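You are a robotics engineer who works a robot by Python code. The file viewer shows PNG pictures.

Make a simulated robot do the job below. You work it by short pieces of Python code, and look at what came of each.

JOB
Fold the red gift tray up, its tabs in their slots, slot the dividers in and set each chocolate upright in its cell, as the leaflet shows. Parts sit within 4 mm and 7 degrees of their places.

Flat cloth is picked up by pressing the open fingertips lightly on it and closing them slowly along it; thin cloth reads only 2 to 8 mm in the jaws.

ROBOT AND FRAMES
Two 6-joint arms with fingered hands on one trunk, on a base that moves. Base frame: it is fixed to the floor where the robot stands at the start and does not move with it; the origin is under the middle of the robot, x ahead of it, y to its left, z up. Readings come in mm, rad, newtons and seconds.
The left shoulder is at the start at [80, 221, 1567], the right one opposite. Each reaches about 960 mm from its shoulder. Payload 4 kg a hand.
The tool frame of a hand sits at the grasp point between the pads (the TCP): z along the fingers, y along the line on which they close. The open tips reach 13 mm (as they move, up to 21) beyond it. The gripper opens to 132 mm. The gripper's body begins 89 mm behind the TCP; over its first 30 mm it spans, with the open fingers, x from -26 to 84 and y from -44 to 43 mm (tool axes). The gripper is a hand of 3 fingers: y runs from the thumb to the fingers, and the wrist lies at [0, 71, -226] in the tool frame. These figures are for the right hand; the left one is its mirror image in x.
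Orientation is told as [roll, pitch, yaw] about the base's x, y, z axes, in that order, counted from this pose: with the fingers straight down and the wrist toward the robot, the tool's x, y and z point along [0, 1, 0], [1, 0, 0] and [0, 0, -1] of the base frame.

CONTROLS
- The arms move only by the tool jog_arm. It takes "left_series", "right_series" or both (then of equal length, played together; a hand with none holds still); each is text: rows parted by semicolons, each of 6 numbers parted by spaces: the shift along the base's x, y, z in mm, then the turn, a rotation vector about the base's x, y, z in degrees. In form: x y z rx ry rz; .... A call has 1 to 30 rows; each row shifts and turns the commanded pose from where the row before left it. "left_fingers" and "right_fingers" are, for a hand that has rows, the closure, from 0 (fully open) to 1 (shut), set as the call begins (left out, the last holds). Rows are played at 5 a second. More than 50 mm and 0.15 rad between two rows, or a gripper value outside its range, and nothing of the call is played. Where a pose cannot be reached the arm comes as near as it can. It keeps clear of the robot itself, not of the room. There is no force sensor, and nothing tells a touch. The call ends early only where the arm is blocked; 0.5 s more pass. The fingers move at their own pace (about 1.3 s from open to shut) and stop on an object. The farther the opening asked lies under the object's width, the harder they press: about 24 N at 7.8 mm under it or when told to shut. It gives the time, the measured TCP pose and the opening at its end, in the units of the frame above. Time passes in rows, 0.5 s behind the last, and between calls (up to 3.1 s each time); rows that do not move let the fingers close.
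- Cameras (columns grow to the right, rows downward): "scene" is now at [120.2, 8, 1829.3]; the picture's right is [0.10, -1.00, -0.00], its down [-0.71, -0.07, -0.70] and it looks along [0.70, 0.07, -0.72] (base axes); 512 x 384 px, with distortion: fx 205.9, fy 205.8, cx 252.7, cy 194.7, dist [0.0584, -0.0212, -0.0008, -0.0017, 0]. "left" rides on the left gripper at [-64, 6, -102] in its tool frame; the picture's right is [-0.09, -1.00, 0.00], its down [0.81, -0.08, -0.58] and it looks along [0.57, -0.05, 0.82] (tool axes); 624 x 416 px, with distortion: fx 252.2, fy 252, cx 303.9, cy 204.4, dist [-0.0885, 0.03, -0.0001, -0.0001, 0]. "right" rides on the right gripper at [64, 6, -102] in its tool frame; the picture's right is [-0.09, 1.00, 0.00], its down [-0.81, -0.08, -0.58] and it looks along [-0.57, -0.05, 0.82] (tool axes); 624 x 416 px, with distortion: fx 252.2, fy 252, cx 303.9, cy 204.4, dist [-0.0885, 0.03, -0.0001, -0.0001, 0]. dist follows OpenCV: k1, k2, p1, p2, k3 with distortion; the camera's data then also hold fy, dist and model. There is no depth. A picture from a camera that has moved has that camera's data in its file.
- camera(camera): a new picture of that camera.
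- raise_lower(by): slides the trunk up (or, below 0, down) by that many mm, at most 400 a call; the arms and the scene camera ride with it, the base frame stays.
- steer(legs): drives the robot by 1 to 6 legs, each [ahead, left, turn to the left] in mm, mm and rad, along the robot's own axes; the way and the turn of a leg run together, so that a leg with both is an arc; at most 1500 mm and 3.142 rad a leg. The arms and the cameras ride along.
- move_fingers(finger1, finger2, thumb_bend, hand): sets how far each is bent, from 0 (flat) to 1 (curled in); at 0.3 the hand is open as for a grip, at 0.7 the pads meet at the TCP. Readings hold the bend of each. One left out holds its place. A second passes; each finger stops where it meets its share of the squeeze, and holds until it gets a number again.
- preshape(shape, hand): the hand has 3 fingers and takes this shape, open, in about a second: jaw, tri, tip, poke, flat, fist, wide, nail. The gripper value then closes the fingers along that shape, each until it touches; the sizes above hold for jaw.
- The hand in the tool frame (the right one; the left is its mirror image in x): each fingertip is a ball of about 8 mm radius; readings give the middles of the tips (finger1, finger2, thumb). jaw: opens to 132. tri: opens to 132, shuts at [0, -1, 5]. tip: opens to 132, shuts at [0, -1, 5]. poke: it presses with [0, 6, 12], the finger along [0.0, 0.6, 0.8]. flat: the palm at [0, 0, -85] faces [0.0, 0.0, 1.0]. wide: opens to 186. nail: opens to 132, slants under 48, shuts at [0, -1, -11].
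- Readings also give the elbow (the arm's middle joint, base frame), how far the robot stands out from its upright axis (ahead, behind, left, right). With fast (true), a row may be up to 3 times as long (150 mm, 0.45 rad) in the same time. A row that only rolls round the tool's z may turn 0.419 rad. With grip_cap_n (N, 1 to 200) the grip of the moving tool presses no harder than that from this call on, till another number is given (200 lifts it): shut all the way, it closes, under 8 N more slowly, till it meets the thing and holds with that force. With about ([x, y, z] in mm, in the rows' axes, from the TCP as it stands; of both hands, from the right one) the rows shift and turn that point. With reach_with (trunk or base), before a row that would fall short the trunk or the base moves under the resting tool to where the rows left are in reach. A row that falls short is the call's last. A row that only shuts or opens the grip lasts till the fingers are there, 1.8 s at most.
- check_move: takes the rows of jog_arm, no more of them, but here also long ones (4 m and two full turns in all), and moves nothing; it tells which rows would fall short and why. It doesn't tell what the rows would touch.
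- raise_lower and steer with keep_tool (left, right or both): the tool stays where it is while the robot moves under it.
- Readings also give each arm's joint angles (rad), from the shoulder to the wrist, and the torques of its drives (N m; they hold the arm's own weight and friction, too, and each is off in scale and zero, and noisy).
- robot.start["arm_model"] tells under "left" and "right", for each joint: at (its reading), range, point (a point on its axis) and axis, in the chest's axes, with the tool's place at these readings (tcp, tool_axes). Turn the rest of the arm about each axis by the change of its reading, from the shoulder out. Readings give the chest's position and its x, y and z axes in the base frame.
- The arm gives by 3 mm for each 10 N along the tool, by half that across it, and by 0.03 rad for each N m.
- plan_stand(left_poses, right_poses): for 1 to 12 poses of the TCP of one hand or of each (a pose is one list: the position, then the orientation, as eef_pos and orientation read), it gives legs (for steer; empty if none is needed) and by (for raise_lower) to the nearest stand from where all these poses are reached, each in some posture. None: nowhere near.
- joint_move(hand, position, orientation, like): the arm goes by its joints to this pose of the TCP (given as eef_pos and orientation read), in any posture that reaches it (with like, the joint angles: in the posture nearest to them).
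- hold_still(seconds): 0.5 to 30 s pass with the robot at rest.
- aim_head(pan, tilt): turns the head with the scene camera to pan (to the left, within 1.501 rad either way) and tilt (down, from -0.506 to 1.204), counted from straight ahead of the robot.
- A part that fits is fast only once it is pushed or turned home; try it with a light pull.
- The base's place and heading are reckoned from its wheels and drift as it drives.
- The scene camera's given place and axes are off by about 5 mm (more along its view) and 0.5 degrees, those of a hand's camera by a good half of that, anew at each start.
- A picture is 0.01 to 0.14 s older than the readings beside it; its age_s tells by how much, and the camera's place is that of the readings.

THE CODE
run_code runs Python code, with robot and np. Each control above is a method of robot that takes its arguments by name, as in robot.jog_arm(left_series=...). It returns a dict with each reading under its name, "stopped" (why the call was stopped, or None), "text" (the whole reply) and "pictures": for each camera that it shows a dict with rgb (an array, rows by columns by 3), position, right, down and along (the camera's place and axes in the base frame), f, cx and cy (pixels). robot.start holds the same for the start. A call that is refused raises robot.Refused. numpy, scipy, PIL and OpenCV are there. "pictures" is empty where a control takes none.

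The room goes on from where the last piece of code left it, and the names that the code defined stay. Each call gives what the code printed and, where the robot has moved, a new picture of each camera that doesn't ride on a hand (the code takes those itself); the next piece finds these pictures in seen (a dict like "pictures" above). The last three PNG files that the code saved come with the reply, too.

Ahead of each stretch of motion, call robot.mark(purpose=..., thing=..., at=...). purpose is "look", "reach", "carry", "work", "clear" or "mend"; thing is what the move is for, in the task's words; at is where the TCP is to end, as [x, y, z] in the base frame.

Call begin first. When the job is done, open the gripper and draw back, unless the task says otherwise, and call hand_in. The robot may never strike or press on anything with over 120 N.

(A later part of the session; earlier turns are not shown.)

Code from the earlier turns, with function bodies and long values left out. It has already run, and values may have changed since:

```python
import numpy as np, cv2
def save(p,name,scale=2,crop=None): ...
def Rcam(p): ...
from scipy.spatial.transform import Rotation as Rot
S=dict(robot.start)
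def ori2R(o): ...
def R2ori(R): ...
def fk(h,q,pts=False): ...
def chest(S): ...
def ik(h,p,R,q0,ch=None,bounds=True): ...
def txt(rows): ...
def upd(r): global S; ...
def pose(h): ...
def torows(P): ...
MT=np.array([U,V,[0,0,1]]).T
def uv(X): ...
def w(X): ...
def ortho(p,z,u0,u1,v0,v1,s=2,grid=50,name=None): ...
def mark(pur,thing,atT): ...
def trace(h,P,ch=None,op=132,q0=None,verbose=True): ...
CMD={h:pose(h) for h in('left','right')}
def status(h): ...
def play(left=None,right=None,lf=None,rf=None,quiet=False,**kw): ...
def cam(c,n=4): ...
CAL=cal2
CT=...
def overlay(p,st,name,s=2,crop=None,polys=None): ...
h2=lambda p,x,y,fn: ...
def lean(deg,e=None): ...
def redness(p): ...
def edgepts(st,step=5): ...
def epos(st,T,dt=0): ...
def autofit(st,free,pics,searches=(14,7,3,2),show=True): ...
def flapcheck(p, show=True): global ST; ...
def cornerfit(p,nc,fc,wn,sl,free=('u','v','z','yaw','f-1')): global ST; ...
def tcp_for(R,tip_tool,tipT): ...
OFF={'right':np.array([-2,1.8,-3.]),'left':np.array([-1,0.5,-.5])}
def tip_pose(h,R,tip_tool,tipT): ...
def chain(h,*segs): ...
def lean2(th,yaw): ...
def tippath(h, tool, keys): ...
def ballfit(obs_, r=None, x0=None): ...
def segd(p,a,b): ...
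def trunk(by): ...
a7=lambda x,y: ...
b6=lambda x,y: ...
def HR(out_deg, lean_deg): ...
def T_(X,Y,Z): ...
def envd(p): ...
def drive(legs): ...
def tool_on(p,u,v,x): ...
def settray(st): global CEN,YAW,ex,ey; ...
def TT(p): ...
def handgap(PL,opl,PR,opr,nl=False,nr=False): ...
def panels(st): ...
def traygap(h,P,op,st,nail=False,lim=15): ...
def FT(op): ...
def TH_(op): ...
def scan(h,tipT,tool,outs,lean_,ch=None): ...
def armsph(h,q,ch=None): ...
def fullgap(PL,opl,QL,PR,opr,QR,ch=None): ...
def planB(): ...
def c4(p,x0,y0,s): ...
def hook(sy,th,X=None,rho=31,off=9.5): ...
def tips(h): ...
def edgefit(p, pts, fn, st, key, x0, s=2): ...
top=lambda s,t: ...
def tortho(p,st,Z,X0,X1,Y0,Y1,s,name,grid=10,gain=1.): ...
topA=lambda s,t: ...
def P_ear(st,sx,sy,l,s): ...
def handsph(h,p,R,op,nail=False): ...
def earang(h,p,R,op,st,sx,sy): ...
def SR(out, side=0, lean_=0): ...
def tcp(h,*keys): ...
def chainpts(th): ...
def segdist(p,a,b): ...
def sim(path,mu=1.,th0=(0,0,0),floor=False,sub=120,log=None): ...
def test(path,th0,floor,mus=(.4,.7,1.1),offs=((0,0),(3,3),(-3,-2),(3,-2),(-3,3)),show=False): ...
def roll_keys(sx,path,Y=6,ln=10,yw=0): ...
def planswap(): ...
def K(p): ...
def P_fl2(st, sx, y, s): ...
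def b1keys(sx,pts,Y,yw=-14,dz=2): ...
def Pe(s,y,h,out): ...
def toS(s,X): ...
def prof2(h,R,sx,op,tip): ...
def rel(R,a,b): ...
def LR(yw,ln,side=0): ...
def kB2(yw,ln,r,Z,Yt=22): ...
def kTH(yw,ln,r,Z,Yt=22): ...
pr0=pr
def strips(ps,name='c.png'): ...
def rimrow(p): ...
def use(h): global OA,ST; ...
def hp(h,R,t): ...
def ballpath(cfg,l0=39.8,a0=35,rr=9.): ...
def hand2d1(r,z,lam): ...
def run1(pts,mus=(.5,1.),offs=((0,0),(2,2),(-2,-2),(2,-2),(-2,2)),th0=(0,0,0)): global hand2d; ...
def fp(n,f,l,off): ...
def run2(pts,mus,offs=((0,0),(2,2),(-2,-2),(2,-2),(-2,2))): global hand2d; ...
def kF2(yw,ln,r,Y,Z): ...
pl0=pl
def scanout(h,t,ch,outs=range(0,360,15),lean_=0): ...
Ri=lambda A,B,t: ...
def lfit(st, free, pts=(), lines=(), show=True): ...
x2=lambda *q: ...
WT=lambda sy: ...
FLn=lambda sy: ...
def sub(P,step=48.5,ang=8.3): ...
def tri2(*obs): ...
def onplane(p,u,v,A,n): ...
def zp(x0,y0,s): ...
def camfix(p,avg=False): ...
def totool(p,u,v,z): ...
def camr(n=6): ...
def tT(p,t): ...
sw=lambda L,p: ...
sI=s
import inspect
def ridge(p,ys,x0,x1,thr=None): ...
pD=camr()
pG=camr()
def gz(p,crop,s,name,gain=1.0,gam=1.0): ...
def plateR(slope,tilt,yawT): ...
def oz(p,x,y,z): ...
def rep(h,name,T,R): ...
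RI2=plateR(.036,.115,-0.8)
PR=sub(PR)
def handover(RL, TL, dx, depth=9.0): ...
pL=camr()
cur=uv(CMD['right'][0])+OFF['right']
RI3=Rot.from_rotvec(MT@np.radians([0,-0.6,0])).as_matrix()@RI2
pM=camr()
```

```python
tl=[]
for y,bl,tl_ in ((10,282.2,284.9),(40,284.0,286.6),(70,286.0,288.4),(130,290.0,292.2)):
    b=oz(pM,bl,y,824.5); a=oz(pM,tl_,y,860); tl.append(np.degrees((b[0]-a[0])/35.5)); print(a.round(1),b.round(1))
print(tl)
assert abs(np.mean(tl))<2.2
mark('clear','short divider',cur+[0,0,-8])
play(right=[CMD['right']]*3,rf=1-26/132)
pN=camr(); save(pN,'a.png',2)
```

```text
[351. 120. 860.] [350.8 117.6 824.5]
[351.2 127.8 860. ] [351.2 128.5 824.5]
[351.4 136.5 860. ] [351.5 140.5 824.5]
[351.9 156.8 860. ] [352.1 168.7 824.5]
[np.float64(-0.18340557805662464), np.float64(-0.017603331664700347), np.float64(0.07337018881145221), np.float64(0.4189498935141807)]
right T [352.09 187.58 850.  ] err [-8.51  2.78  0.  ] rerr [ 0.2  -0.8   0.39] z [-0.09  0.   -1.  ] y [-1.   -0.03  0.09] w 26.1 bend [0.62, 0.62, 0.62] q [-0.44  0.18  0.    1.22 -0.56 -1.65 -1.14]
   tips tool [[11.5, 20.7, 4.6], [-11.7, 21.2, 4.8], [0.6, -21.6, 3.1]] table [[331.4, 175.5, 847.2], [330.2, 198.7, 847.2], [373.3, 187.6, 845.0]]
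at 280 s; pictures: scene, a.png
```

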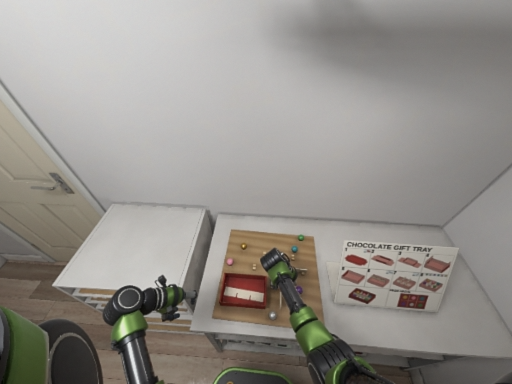

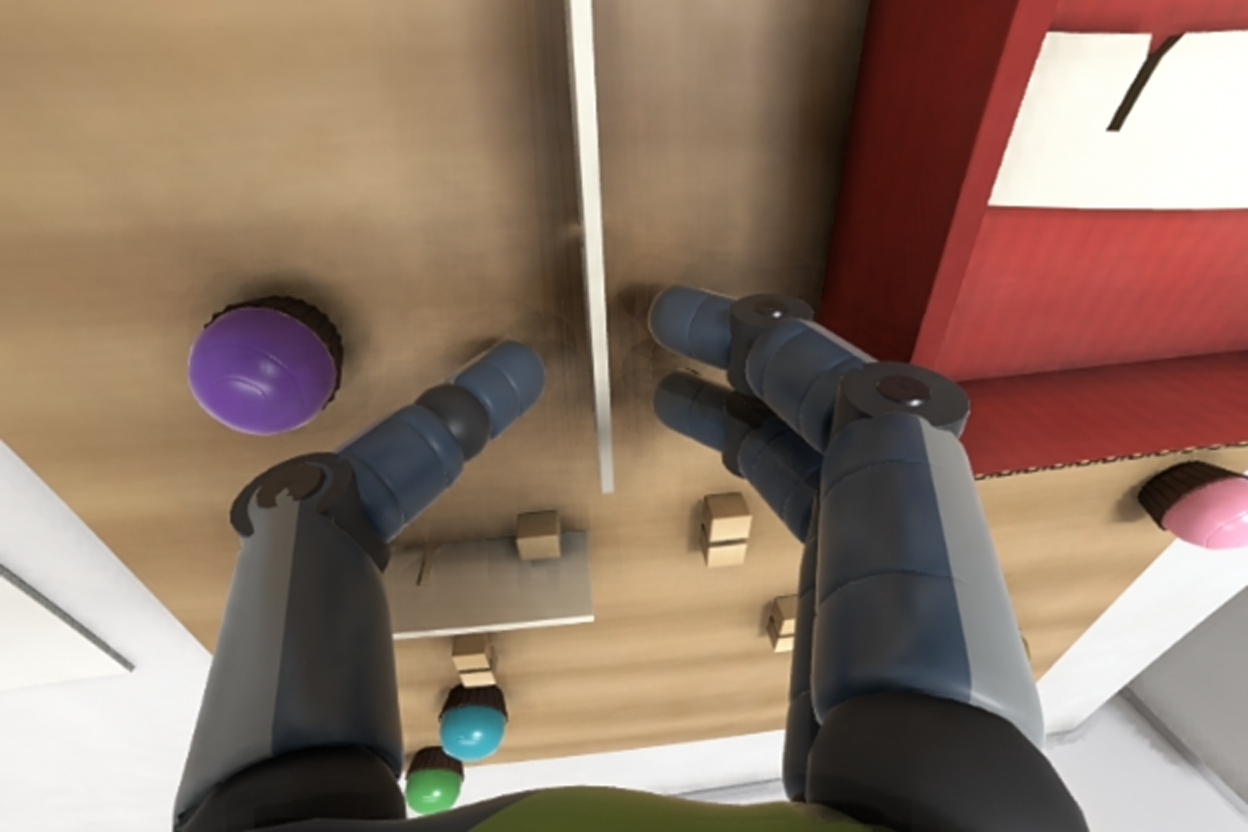

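```python
cur=uv(CMD['right'][0])+OFF['right']; curA=cur.copy()
RW=HR(262,20)
PR=sub(tcp('right',(RI3,cur+[0,0,20],1),(RI3,cur+[0,0,45],1),(Ri(RI3,RW,.5),[352,160,935],5),(RW,[350,135,960],5)))
QR=trace('right',PR,op=26); print(QR[-1].round(2))
RLp=HR(265,0); TLh=np.array([143,155,935.])
ql,e=ik('left',w(TLh),RLp,[-.3,-.19,0,1.8,-.2,-1,-2.85]); print(ql.round(2),e)
q0=np.array(S['left_joint angles']); c,C=chest(S)
QL=[q0+(ql-q0)*t for t in np.linspace(0,1,21)]
PLj=[(c+C@fk('left',q)[0],C@fk('left',q)[1]) for q in QL]
print(np.array([uv(p) for p,R in PLj])[::2].round(0).tolist())
print(fullgap(PLj,44,QL,PR[-1:],26,QR[-1:]))
trace('left',PLj,op=44);
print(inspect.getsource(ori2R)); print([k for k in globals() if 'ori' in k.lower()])
```

```text
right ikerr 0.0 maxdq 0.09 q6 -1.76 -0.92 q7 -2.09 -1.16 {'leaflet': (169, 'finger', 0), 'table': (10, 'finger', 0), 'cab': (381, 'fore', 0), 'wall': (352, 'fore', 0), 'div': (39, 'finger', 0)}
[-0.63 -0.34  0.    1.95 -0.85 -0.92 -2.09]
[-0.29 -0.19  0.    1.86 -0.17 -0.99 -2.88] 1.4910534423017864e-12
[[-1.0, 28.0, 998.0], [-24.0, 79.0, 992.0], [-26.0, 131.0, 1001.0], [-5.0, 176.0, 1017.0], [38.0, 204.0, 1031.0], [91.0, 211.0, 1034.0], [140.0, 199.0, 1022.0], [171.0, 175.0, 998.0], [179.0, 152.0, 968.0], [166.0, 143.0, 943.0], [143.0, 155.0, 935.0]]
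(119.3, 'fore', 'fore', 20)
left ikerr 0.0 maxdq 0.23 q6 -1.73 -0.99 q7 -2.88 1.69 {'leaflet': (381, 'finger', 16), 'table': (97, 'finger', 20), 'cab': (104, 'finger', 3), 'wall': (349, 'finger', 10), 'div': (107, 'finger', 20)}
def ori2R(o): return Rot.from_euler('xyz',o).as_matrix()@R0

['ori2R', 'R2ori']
at 280 s; pictures: none, as the robot has not moved
```

```python
mark('mend','long divider',[350,135,960])
play(right=PR)
mark('mend','long divider',TLh)
r=upd(robot.joint_move(hand='left',position=[float(x) for x in w(TLh)],orientation=[float(x) for x in R2ori(RLp)],like=[float(x) for x in ql]))
print([l for l in r['text'].split('\n') if l.split(':')[0] not in S])
CMD['left']=(w(TLh),RLp); status('left')
def caml(n=6): return camfix(cam('left',n),True)
pl0=caml(); overlay(pl0,sI,'a.png',2); pr0=camr(); overlay(pr0,sI,'b.png',2)
```

```text
right T [350.23 132.49 960.  ] err [-8.37  0.69  0.5 ] rerr [0.83 0.16 0.55] z [ 0.04  0.35 -0.93] y [-0.12 -0.93 -0.36] w 25.8 bend [0.62, 0.62, 0.62] q [-0.67 -0.34  0.    1.94 -0.89 -0.92 -2.05]
   tips tool [[11.5, 20.7, 4.6], [-11.7, 21.2, 4.8], [0.6, -21.6, 3.1]] table [[359.3, 113.4, 948.3], [336.2, 116.1, 948.0], [353.6, 153.5, 964.8]]
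[]
left T [142.13 154.14 935.4 ] err [-0.87 -0.86  0.4 ] rerr [0.12 0.1  0.2 ] z [-0.  0. -1.] y [-0.08 -1.   -0.  ] w 44.0 bend [0.57, 0.57, 0.56] q [-0.3  -0.2   0.    1.87 -0.17 -0.99 -2.88]
   tips tool [[-12.1, 30.3, 5.5], [11.4, 28.6, 5.0], [0.0, -31.4, 5.3]] table [[127.5, 125.0, 929.9], [151.1, 124.7, 930.3], [144.7, 185.4, 930.2]]
Traceback (most recent call last):
  File "code263", line 8, in <module>
    pl0=caml(); overlay(pl0,sI,'a.png',2); pr0=camr(); overlay(pr0,sI,'b.png',2)
  File "code263", line 7, in caml
    def caml(n=6): return camfix(cam('left',n),True)
                          ~~~~~~^^^^^^^^^^^^^^^^^^^^
  File "code231", line 4, in camfix
    Rc=Rcam(p)@CT[h][1].T; Pc=np.array(p['position'])-Rc@CT[h][0]; P0,R=interp((P0,R),(Pc,Rc),.5)
               ~~^^^
KeyError: 'left'
at 291 s; pictures: scene
```

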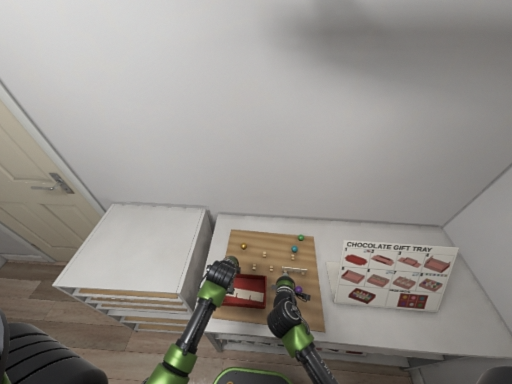

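```python
print(CT['right'],CAL)
OFF['left']=np.array([-0.9,-0.9,0.4])
Mx=np.diag([-1,1,1.]); Rr=CT['right'][1]
CT['left']=(Mx@CT['right'][0], Mx@Rr@np.diag([-1,1,1.]))
print(CT['left'])
p_=cam('left',2); P0_,R0_=pose('left'); print(R0_.T@(np.array(p_['position'])-P0_), R0_.T@Rcam(p_))
pl0=caml(); overlay(pl0,sI,'a.png',2); pr0=camr(); overlay(pr0,sI,'b.png',2)
```

```text
(array([  64.,    6., -102.]), array([[-0.09, -0.81, -0.57],
       [ 1.  , -0.07, -0.05],
       [ 0.  , -0.58,  0.82]])) {'scene': array([-0.02,  0.78, -0.29, -0.5 ,  0.07,  0.1 ]), 'left': array([ 0.8 , -1.17, -1.59,  0.17, -0.07, -0.02]), 'right': array([ 3.18,  0.25,  2.04, -0.17,  0.21, -0.11])}
(array([ -64.,    6., -102.]), array([[-0.09,  0.81,  0.57],
       [-1.  , -0.07, -0.05],
       [-0.  , -0.58,  0.82]]))
[ -62.63    4.12 -100.48] [[-0.09  0.81  0.57]
 [-1.   -0.08 -0.05]
 [ 0.   -0.58  0.82]]
at 291 s; pictures: a.png, b.png
```

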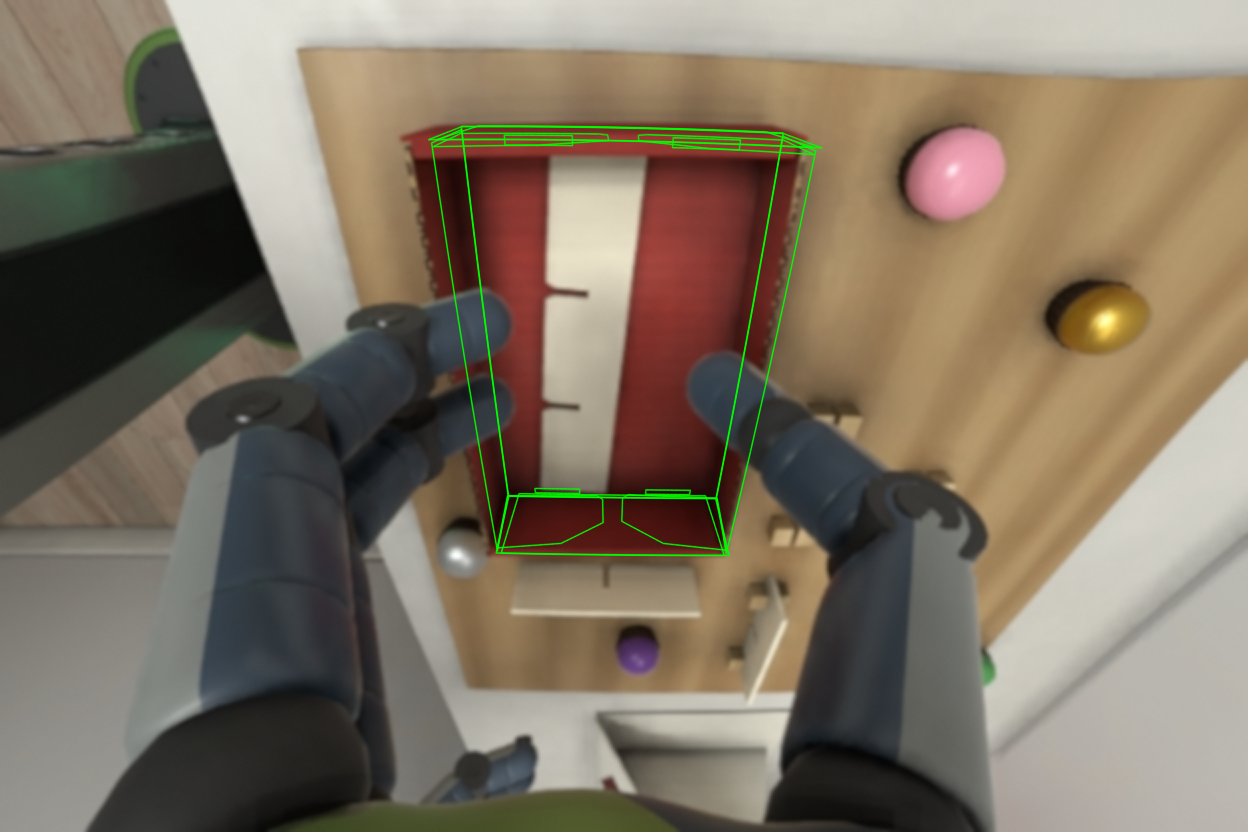

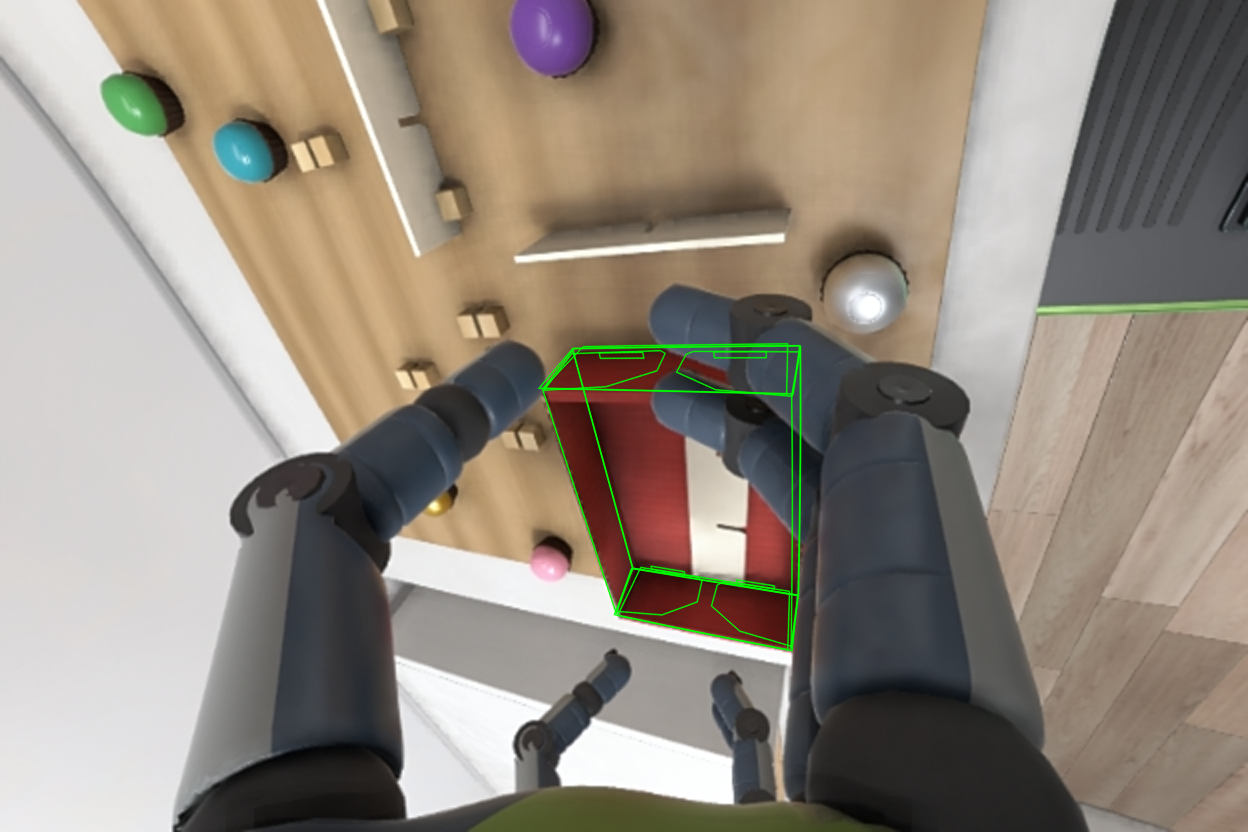

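```python
ortho(pl0,828.5,80,300,80,230,5.5,10,'a.png'); ortho(pl0,866,80,300,80,230,5.5,10,'b.png'); print(uv(pl0['P0']))
```

```text
[142.91 154.79 934.66]
at 291 s; pictures: a.png, b.png
```

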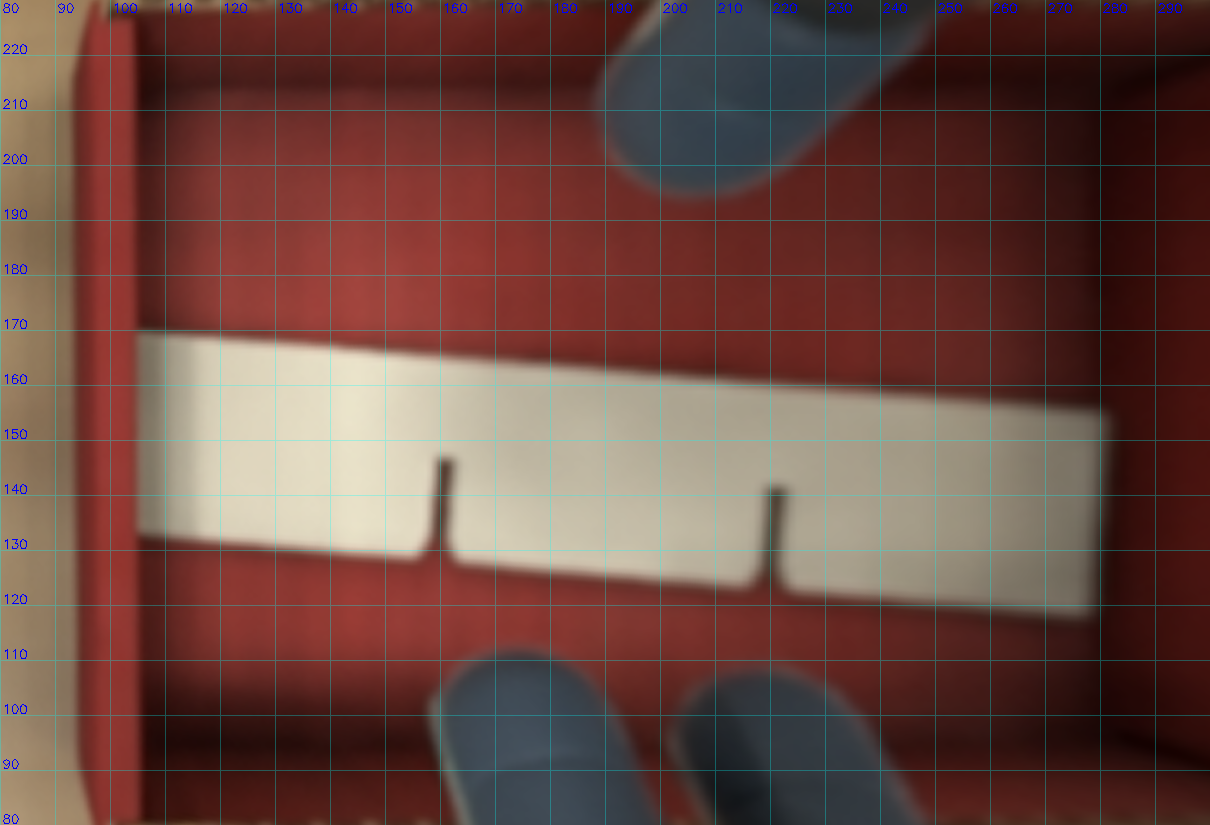

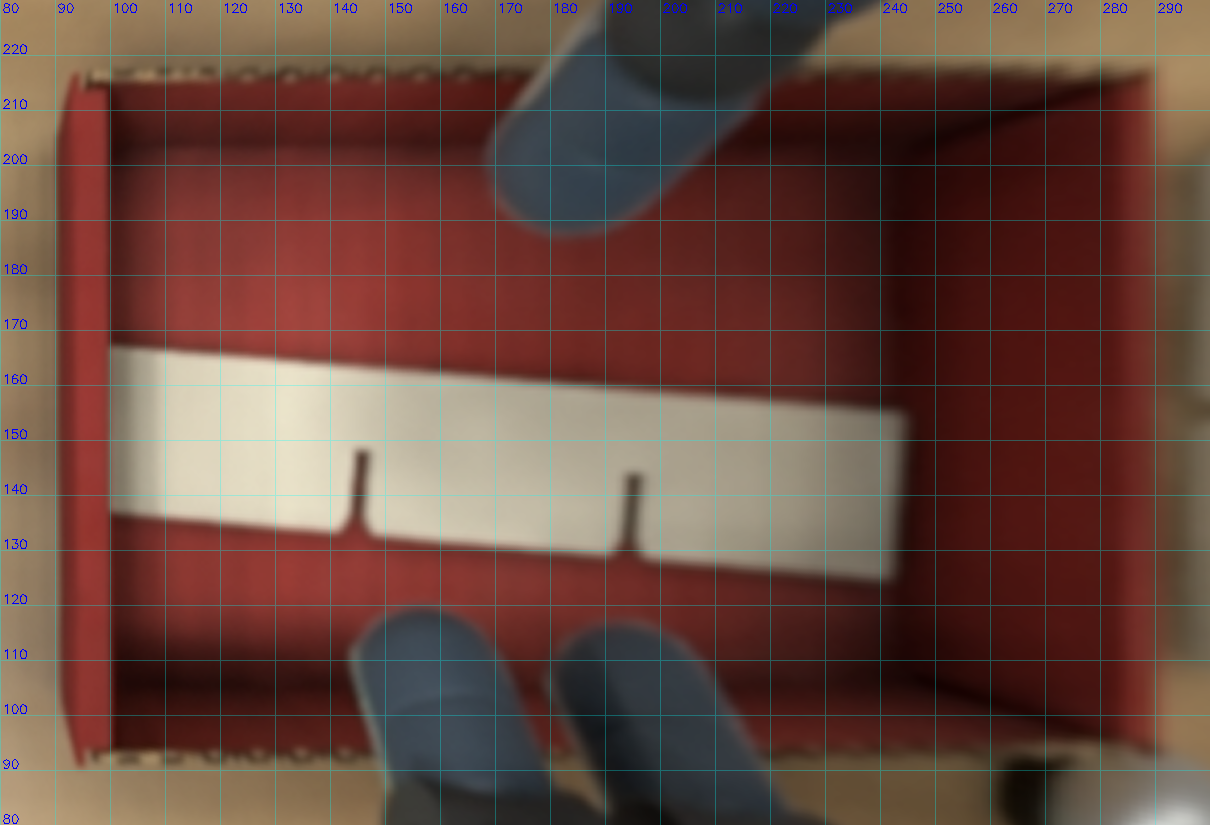

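```python
RLp=HR(265.2,0)
d=np.array([137,149.6,853])-uv(pl0['P0']); curL=uv(CMD['left'][0])+OFF['left']; print(d)
mark('mend','long divider',[137,149.6,843])
play(left=tcp('left',(RLp,curL+[d[0],d[1],-30],1),(RLp,curL+[d[0],d[1],-55],1),(RLp,curL+d,2)),lf=1-31/132)
pl1=caml(); save(pl1,'a.png',2); print(uv(pl1['P0'])); ortho(pl1,830,90,220,90,210,8,10,'b.png');
```

```text
[ -5.91  -5.19 -81.66]
left T [136.9  147.47 854.3 ] err [-0.19 -2.34  0.96] rerr [ 0.11 -0.01  0.  ] z [ 0.  0. -1.] y [-0.08 -1.   -0.  ] w 30.0 bend [0.6, 0.6, 0.61] q [-0.28 -0.2   0.    1.63 -0.2  -0.76 -2.84]
   tips tool [[-11.6, 24.3, 5.9], [12.7, 24.4, 6.2], [-0.7, -24.5, 4.8]] table [[123.3, 124.2, 848.4], [147.5, 122.1, 848.1], [138.3, 172.0, 849.5]]
[137.01 148.25 853.73]
at 292 s; pictures: scene, a.png, b.png
```

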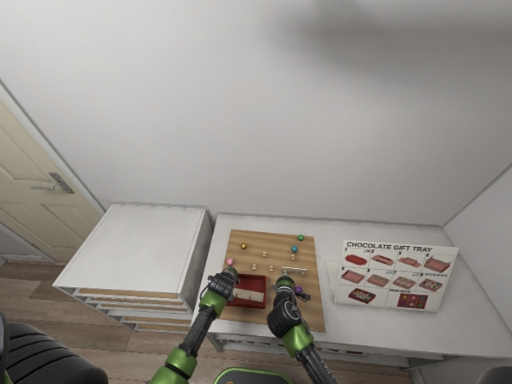

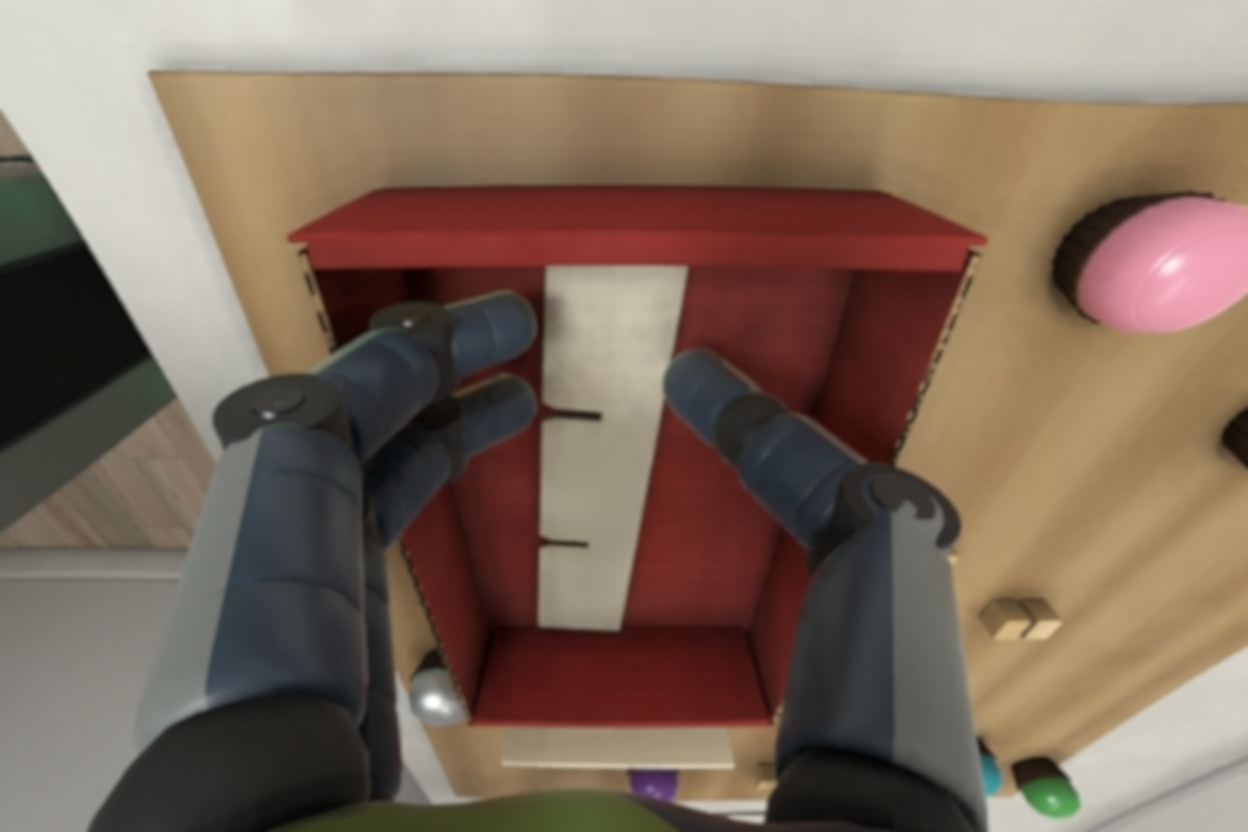

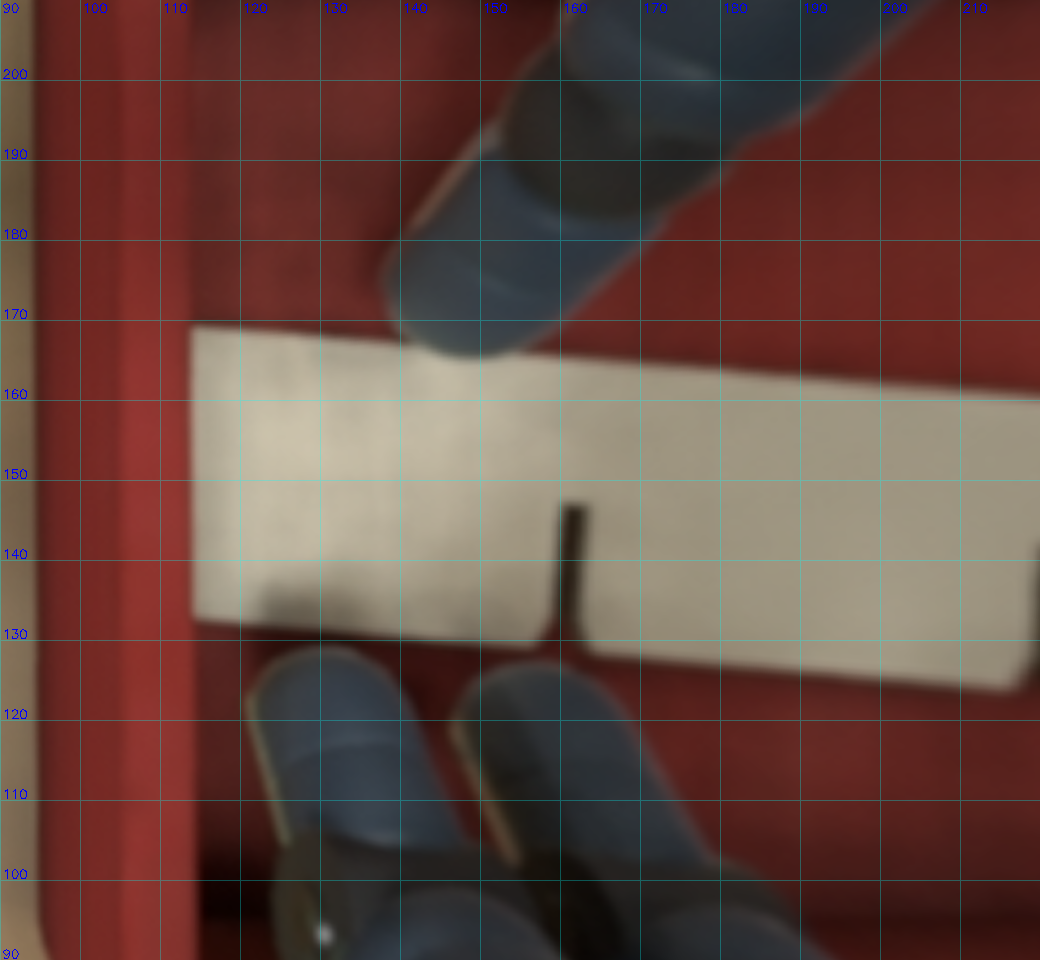

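```python
RLq=HR(265.2,-1.5)
curL=uv(CMD['left'][0])+OFF['left']; tL=curL+[0,1.6,-12.8]
play(left=tcp('left',(RLq,curL+[0,1.6,-6],1),(RLq,tL,2)))
pl2=caml(); print(uv(pl2['P0'])); save(pl2,'a.png',4,(170,110,450,280))
play(left=[CMD['left']]*2,lf=1,grip_cap_n=6)
pl3=caml(); print(uv(pl3['P0'])); save(pl3,'b.png',4,(170,110,450,280))
```

```text
left T [137.81 151.41 843.4 ] err [ 0.72 -0.01  2.86] rerr [ 0.11 -0.24  0.01] z [ 0.   -0.02 -1.  ] y [-0.08 -1.    0.02] w 30.4 bend [0.6, 0.6, 0.61] q [-0.27 -0.16  0.    1.57 -0.18 -0.75 -2.85]
   tips tool [[-11.6, 24.3, 5.9], [12.7, 24.4, 6.2], [-0.6, -23.0, 4.0]] table [[124.2, 128.0, 838.0], [148.4, 125.9, 837.8], [139.1, 174.3, 838.8]]
[137.93 152.15 842.65]
left T [137.73 152.16 844.6 ] err [0.64 0.75 4.06] rerr [ 0.04 -0.29 -0.11] z [ 0.   -0.03 -1.  ] y [-0.09 -1.    0.02] w 12.6 bend [0.64, 0.64, 0.65] q [-0.27 -0.16  0.    1.58 -0.17 -0.76 -2.85]
   tips tool [[-12.2, 16.0, 6.2], [12.0, 16.9, 6.6], [-0.1, -19.8, 5.1]] table [[124.2, 137.1, 838.7], [148.3, 134.1, 838.5], [139.3, 171.8, 839.0]]
[138.38 151.57 844.42]
at 295 s; pictures: scene, a.png, b.png
```

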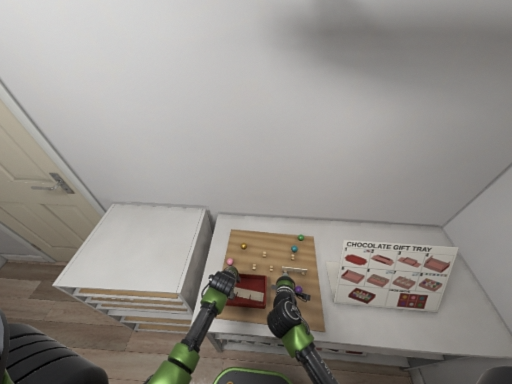

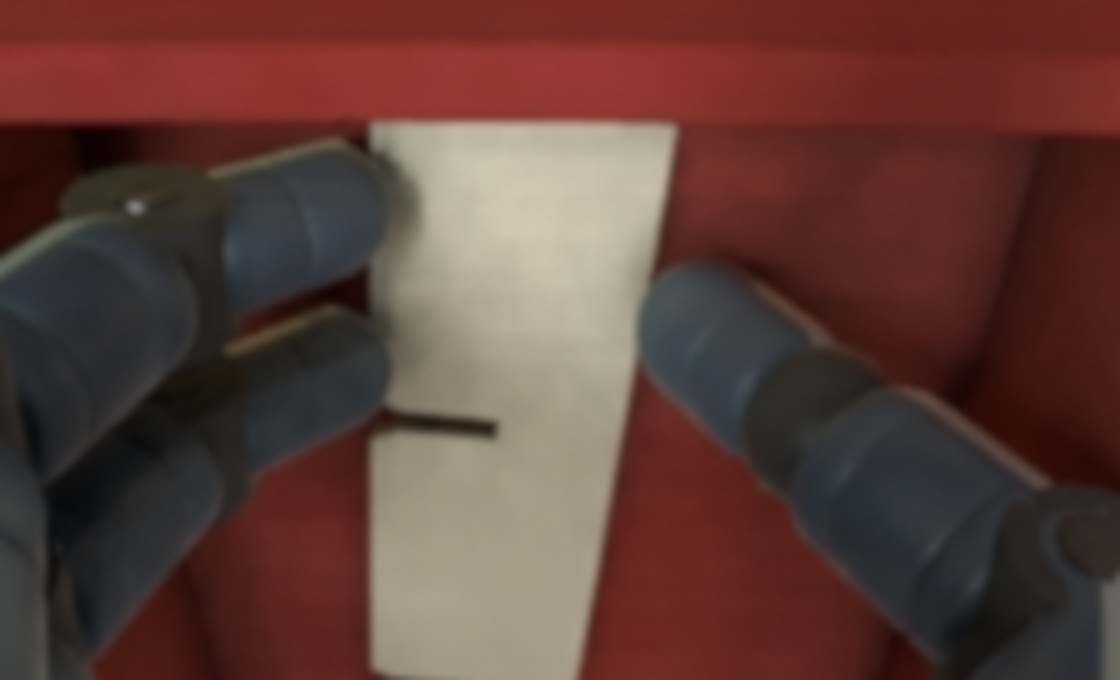

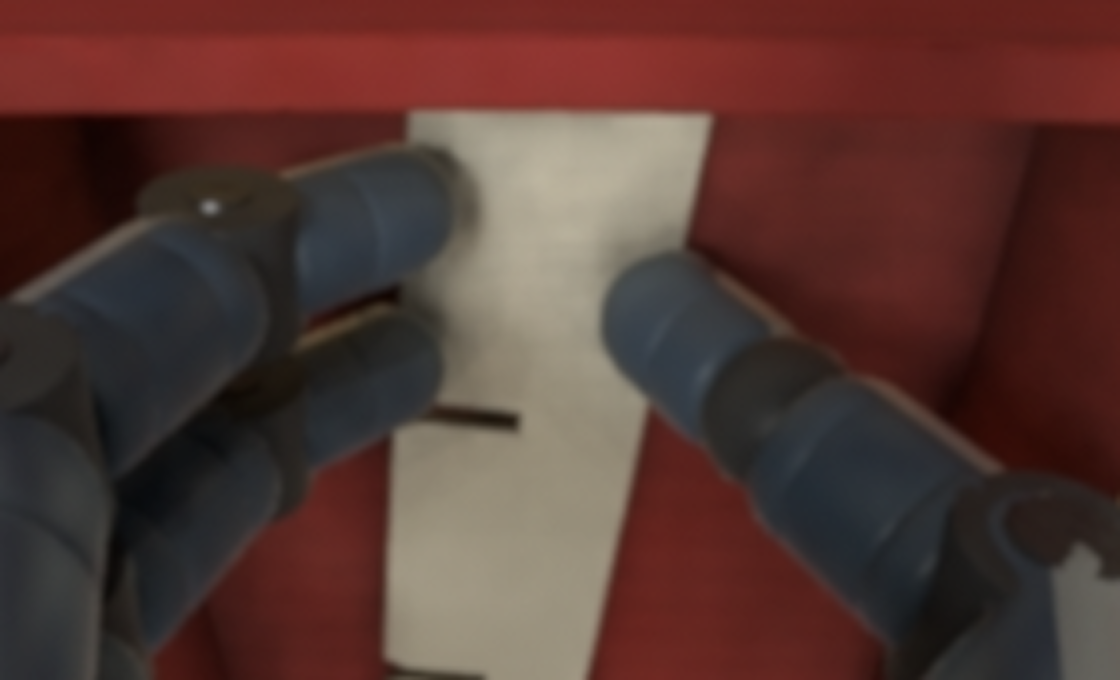

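```python
mark('mend','long divider',tL+[0,0,60])
play(left=tcp('left',(RLq,tL+[0,0,8],1),(RLq,tL+[0,0,16],1)))
pl4=caml(); print(uv(pl4['P0'])); save(pl4,'a.png',2); save(pl4,'b.png',4,(170,110,450,280))
```

```text
left T [136.49 151.93 855.2 ] err [-0.6   0.52 -1.34] rerr [-0.12 -0.22 -0.05] z [ 0.   -0.03 -1.  ] y [-0.08 -1.    0.03] w 15.9 bend [0.65, 0.65, 0.64] q [-0.28 -0.17  0.    1.62 -0.17 -0.79 -2.86]
   tips tool [[-12.2, 16.0, 6.2], [11.5, 16.0, 6.3], [-0.1, -19.8, 5.1]] table [[123.0, 136.9, 849.4], [146.6, 134.8, 849.4], [138.1, 171.5, 849.5]]
[137.71 152.01 854.55]
at 296 s; pictures: scene, a.png, b.png
```

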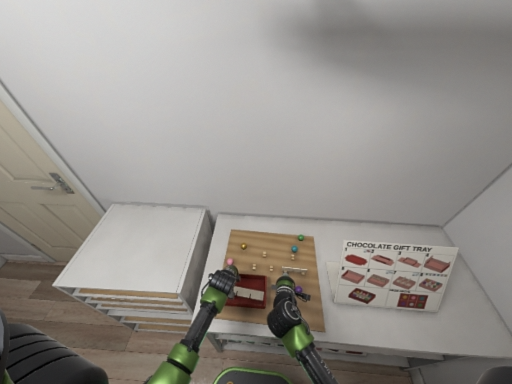

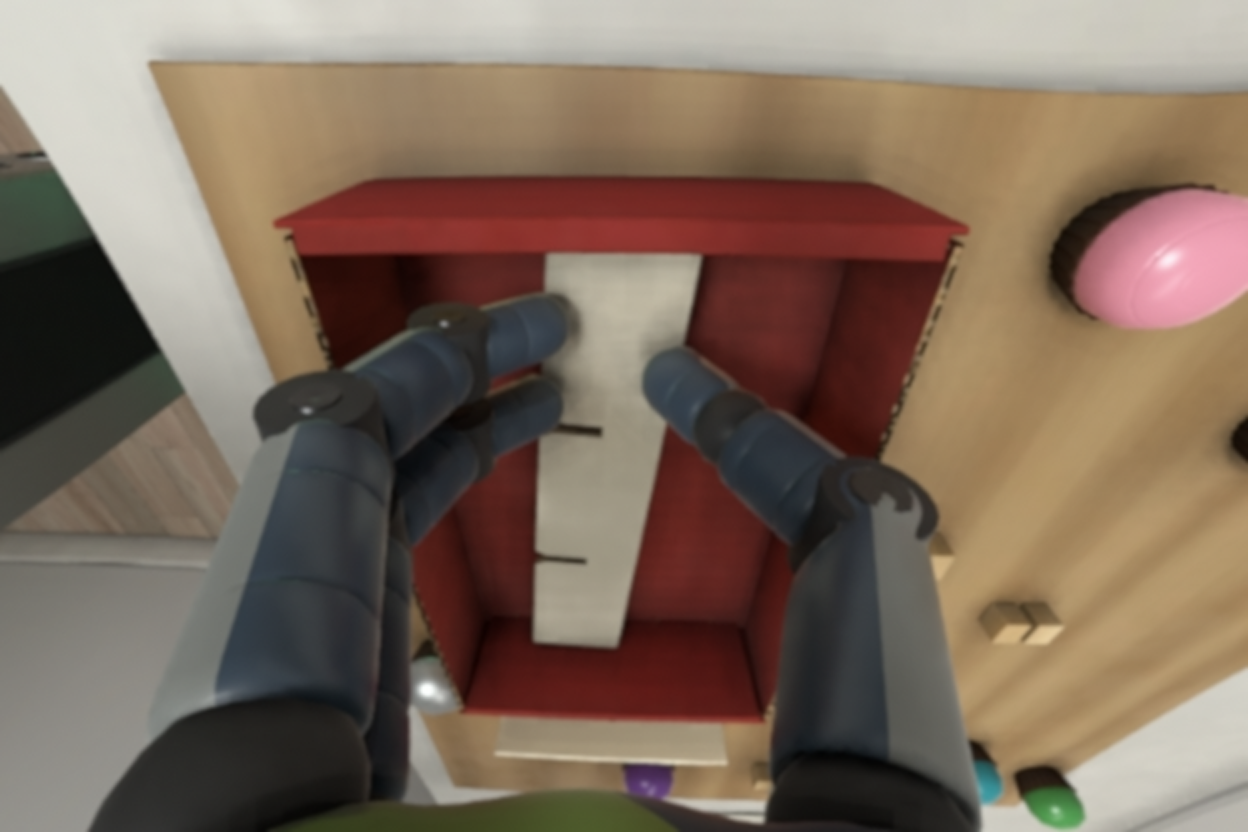

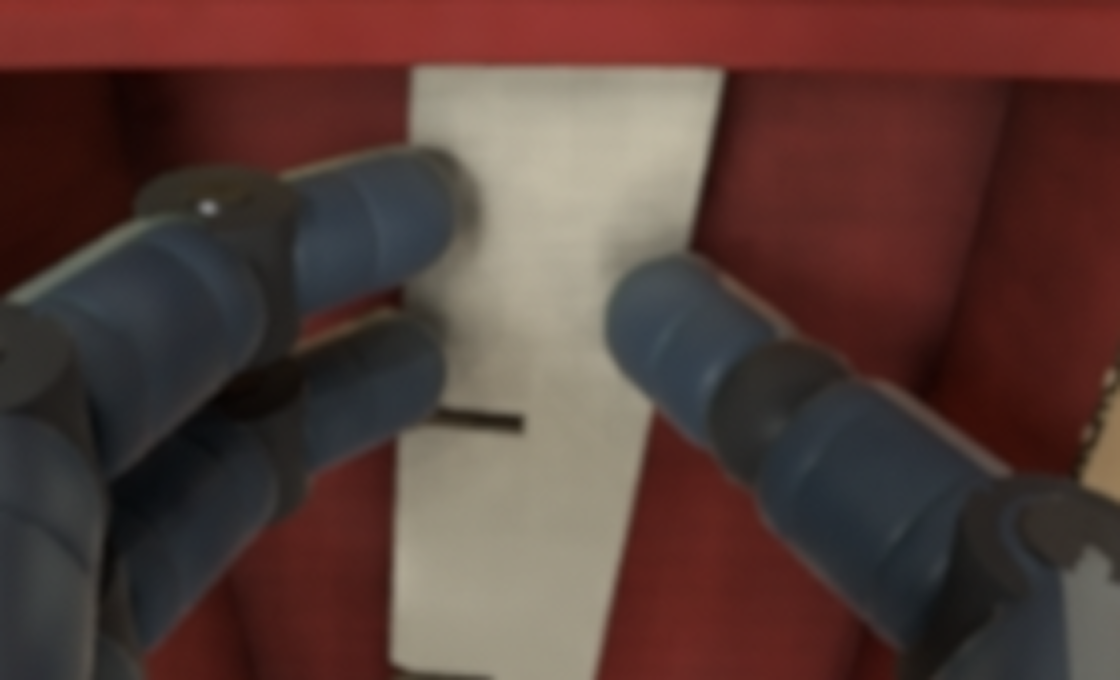

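```python
for z in (12.5,13.5,14.5):
    X=np.array([totool(pl4,x/2-.25,y/2-.25,z) for x,y in ((532,643),(619,648),(546,255),(701,256),(601,432),(586,561))]); print(z,X[:,:2].tolist(),np.linalg.norm(X[0]-X[1]).round(1),np.linalg.norm(X[2]-X[3]).round(1),np.linalg.norm(X[4]-X[5]).round(1))
```

```text
12.5 [[137.77, 19.04], [138.09, -18.12], [-27.87, 16.29], [-31.0, -19.46], [22.29, -0.7], [80.6, -0.22]] 37.2 35.9 58.3
13.5 [[139.54, 19.16], [139.86, -18.33], [-27.54, 16.38], [-30.69, -19.68], [23.06, -0.76], [81.88, -0.27]] 37.5 36.2 58.8
14.5 [[141.31, 19.28], [141.64, -18.53], [-27.21, 16.47], [-30.39, -19.89], [23.83, -0.81], [83.15, -0.32]] 37.8 36.5 59.3
at 296 s; pictures: none, as the robot has not moved
```

```python
RLh=HR(276,-50); TLo=np.array([140,160,955.])
curL=uv(CMD['left'][0])+OFF['left']
PL=sub(tcp('left',(RLq,curL+[0,0,12],1),(RLq,curL+[0,0,34],1),(Ri(RLq,RLh,.12),curL+[0,2,56],2),(RLh,TLo,7)))
QL=trace('left',PL,op=16); print(QL[-1].round(2))
def plate2R(a,d,slope=.03,tilt=.085):
    at=np.array([1,slope,0.]); dt=np.array([0,-tilt,1.]); dt/=np.linalg.norm(dt); at-=dt*(at@dt); at/=np.linalg.norm(at); Mt=np.stack([at,np.cross(dt,at),dt],1)
    d=d/np.linalg.norm(d); a=a-d*(a@d); a/=np.linalg.norm(a); return MT@np.stack([a,np.cross(d,a),d],1)@Mt.T
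A=MT.T@RLh; Se=TLo+A@[52.5,17.6,15]; RRh=plate2R(A@[1,.012,0],-A[:,1]); TR=Se-MT.T@RRh@[0,2,-5.5]; print(Se,TR,MT.T@RRh)
zr=(MT.T@RRh)[:,2]
PR=sub(tcp('right',(Ri(RW,RRh,.7),TR-55*zr+[60,0,0],3),(RRh,TR-42*zr+[12,0,0],2),(RRh,TR-30*zr,1),(RRh,TR,2)))
QR=trace('right',PR,op=26); print(QR[-1].round(2))
print(fullgap(PL,16,QL,PR[:1],26,QR[:1])); print(fullgap(PL[-1:],16,QL[-1:],[(p+MT@OFF['right'],R) for p,R in PR],26,QR))
print(robot.check_move(left_series=txt(torows(PL)),)['text'][:200])
mark('mend','long divider',TLo)
play(left=PL)
pl5=caml(); save(pl5,'a.png',2); pr5=camr(); save(pr5,'b.png',2)
```

```text
left ikerr 0.0 maxdq 0.13 q6 -1.71 -0.8 q7 -2.91 -2.86 {'leaflet': (410, 'hand', 9), 'table': (18, 'finger', 0), 'cab': (144, 'cam', 0), 'wall': (248, 'fore', 11), 'div': (94, 'finger', 0)}
[-0.16  0.35  0.    1.19  0.05 -1.71 -2.87]
[194.6  142.81 958.84] [194.05 147.58 955.49] [[ 0.99  0.12 -0.06]
 [ 0.13 -0.81  0.57]
 [ 0.02 -0.58 -0.82]]
right ikerr 0.0 maxdq 0.12 q6 -0.97 -0.87 q7 -2.09 -1.71 {'leaflet': (218, 'cam', 0), 'table': (105, 'finger', 8), 'cab': (261, 'finger', 8), 'wall': (416, 'finger', 8), 'div': (123, 'finger', 8)}
[-0.99 -0.16  0.    1.65 -1.29 -0.87 -1.71]
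(122.7, 'fore', 'wrist', 1)
(15.4, 'f prox', 'thumb prox', 8)
every row is in reach
left fingertips at the last pose, as now bent (base frame): [[752.0, 60.0, 963.0], [774.0, 51.0, 963.0], [772.0, 77.0, 937.0]]
left T [139.   161.44 954.8 ] err [-1.9   0.54  0.2 ] rerr [-0.03  0.07  0.29] z [ 0.08 -0.76 -0.64] y [ 0.07 -0.64  0.77] w 15.9 bend [0.65, 0.65, 0.64] q [-0.15  0.34  0.    1.21  0.04 -1.72 -2.87]
   tips tool [[-12.2, 16.0, 6.2], [11.5, 16.0, 6.3], [-0.1, -19.8, 5.1]] table [[128.5, 145.2, 963.1], [152.1, 147.7, 963.0], [137.9, 170.2, 936.4]]
at 299 s; pictures: scene, a.png, b.png
```

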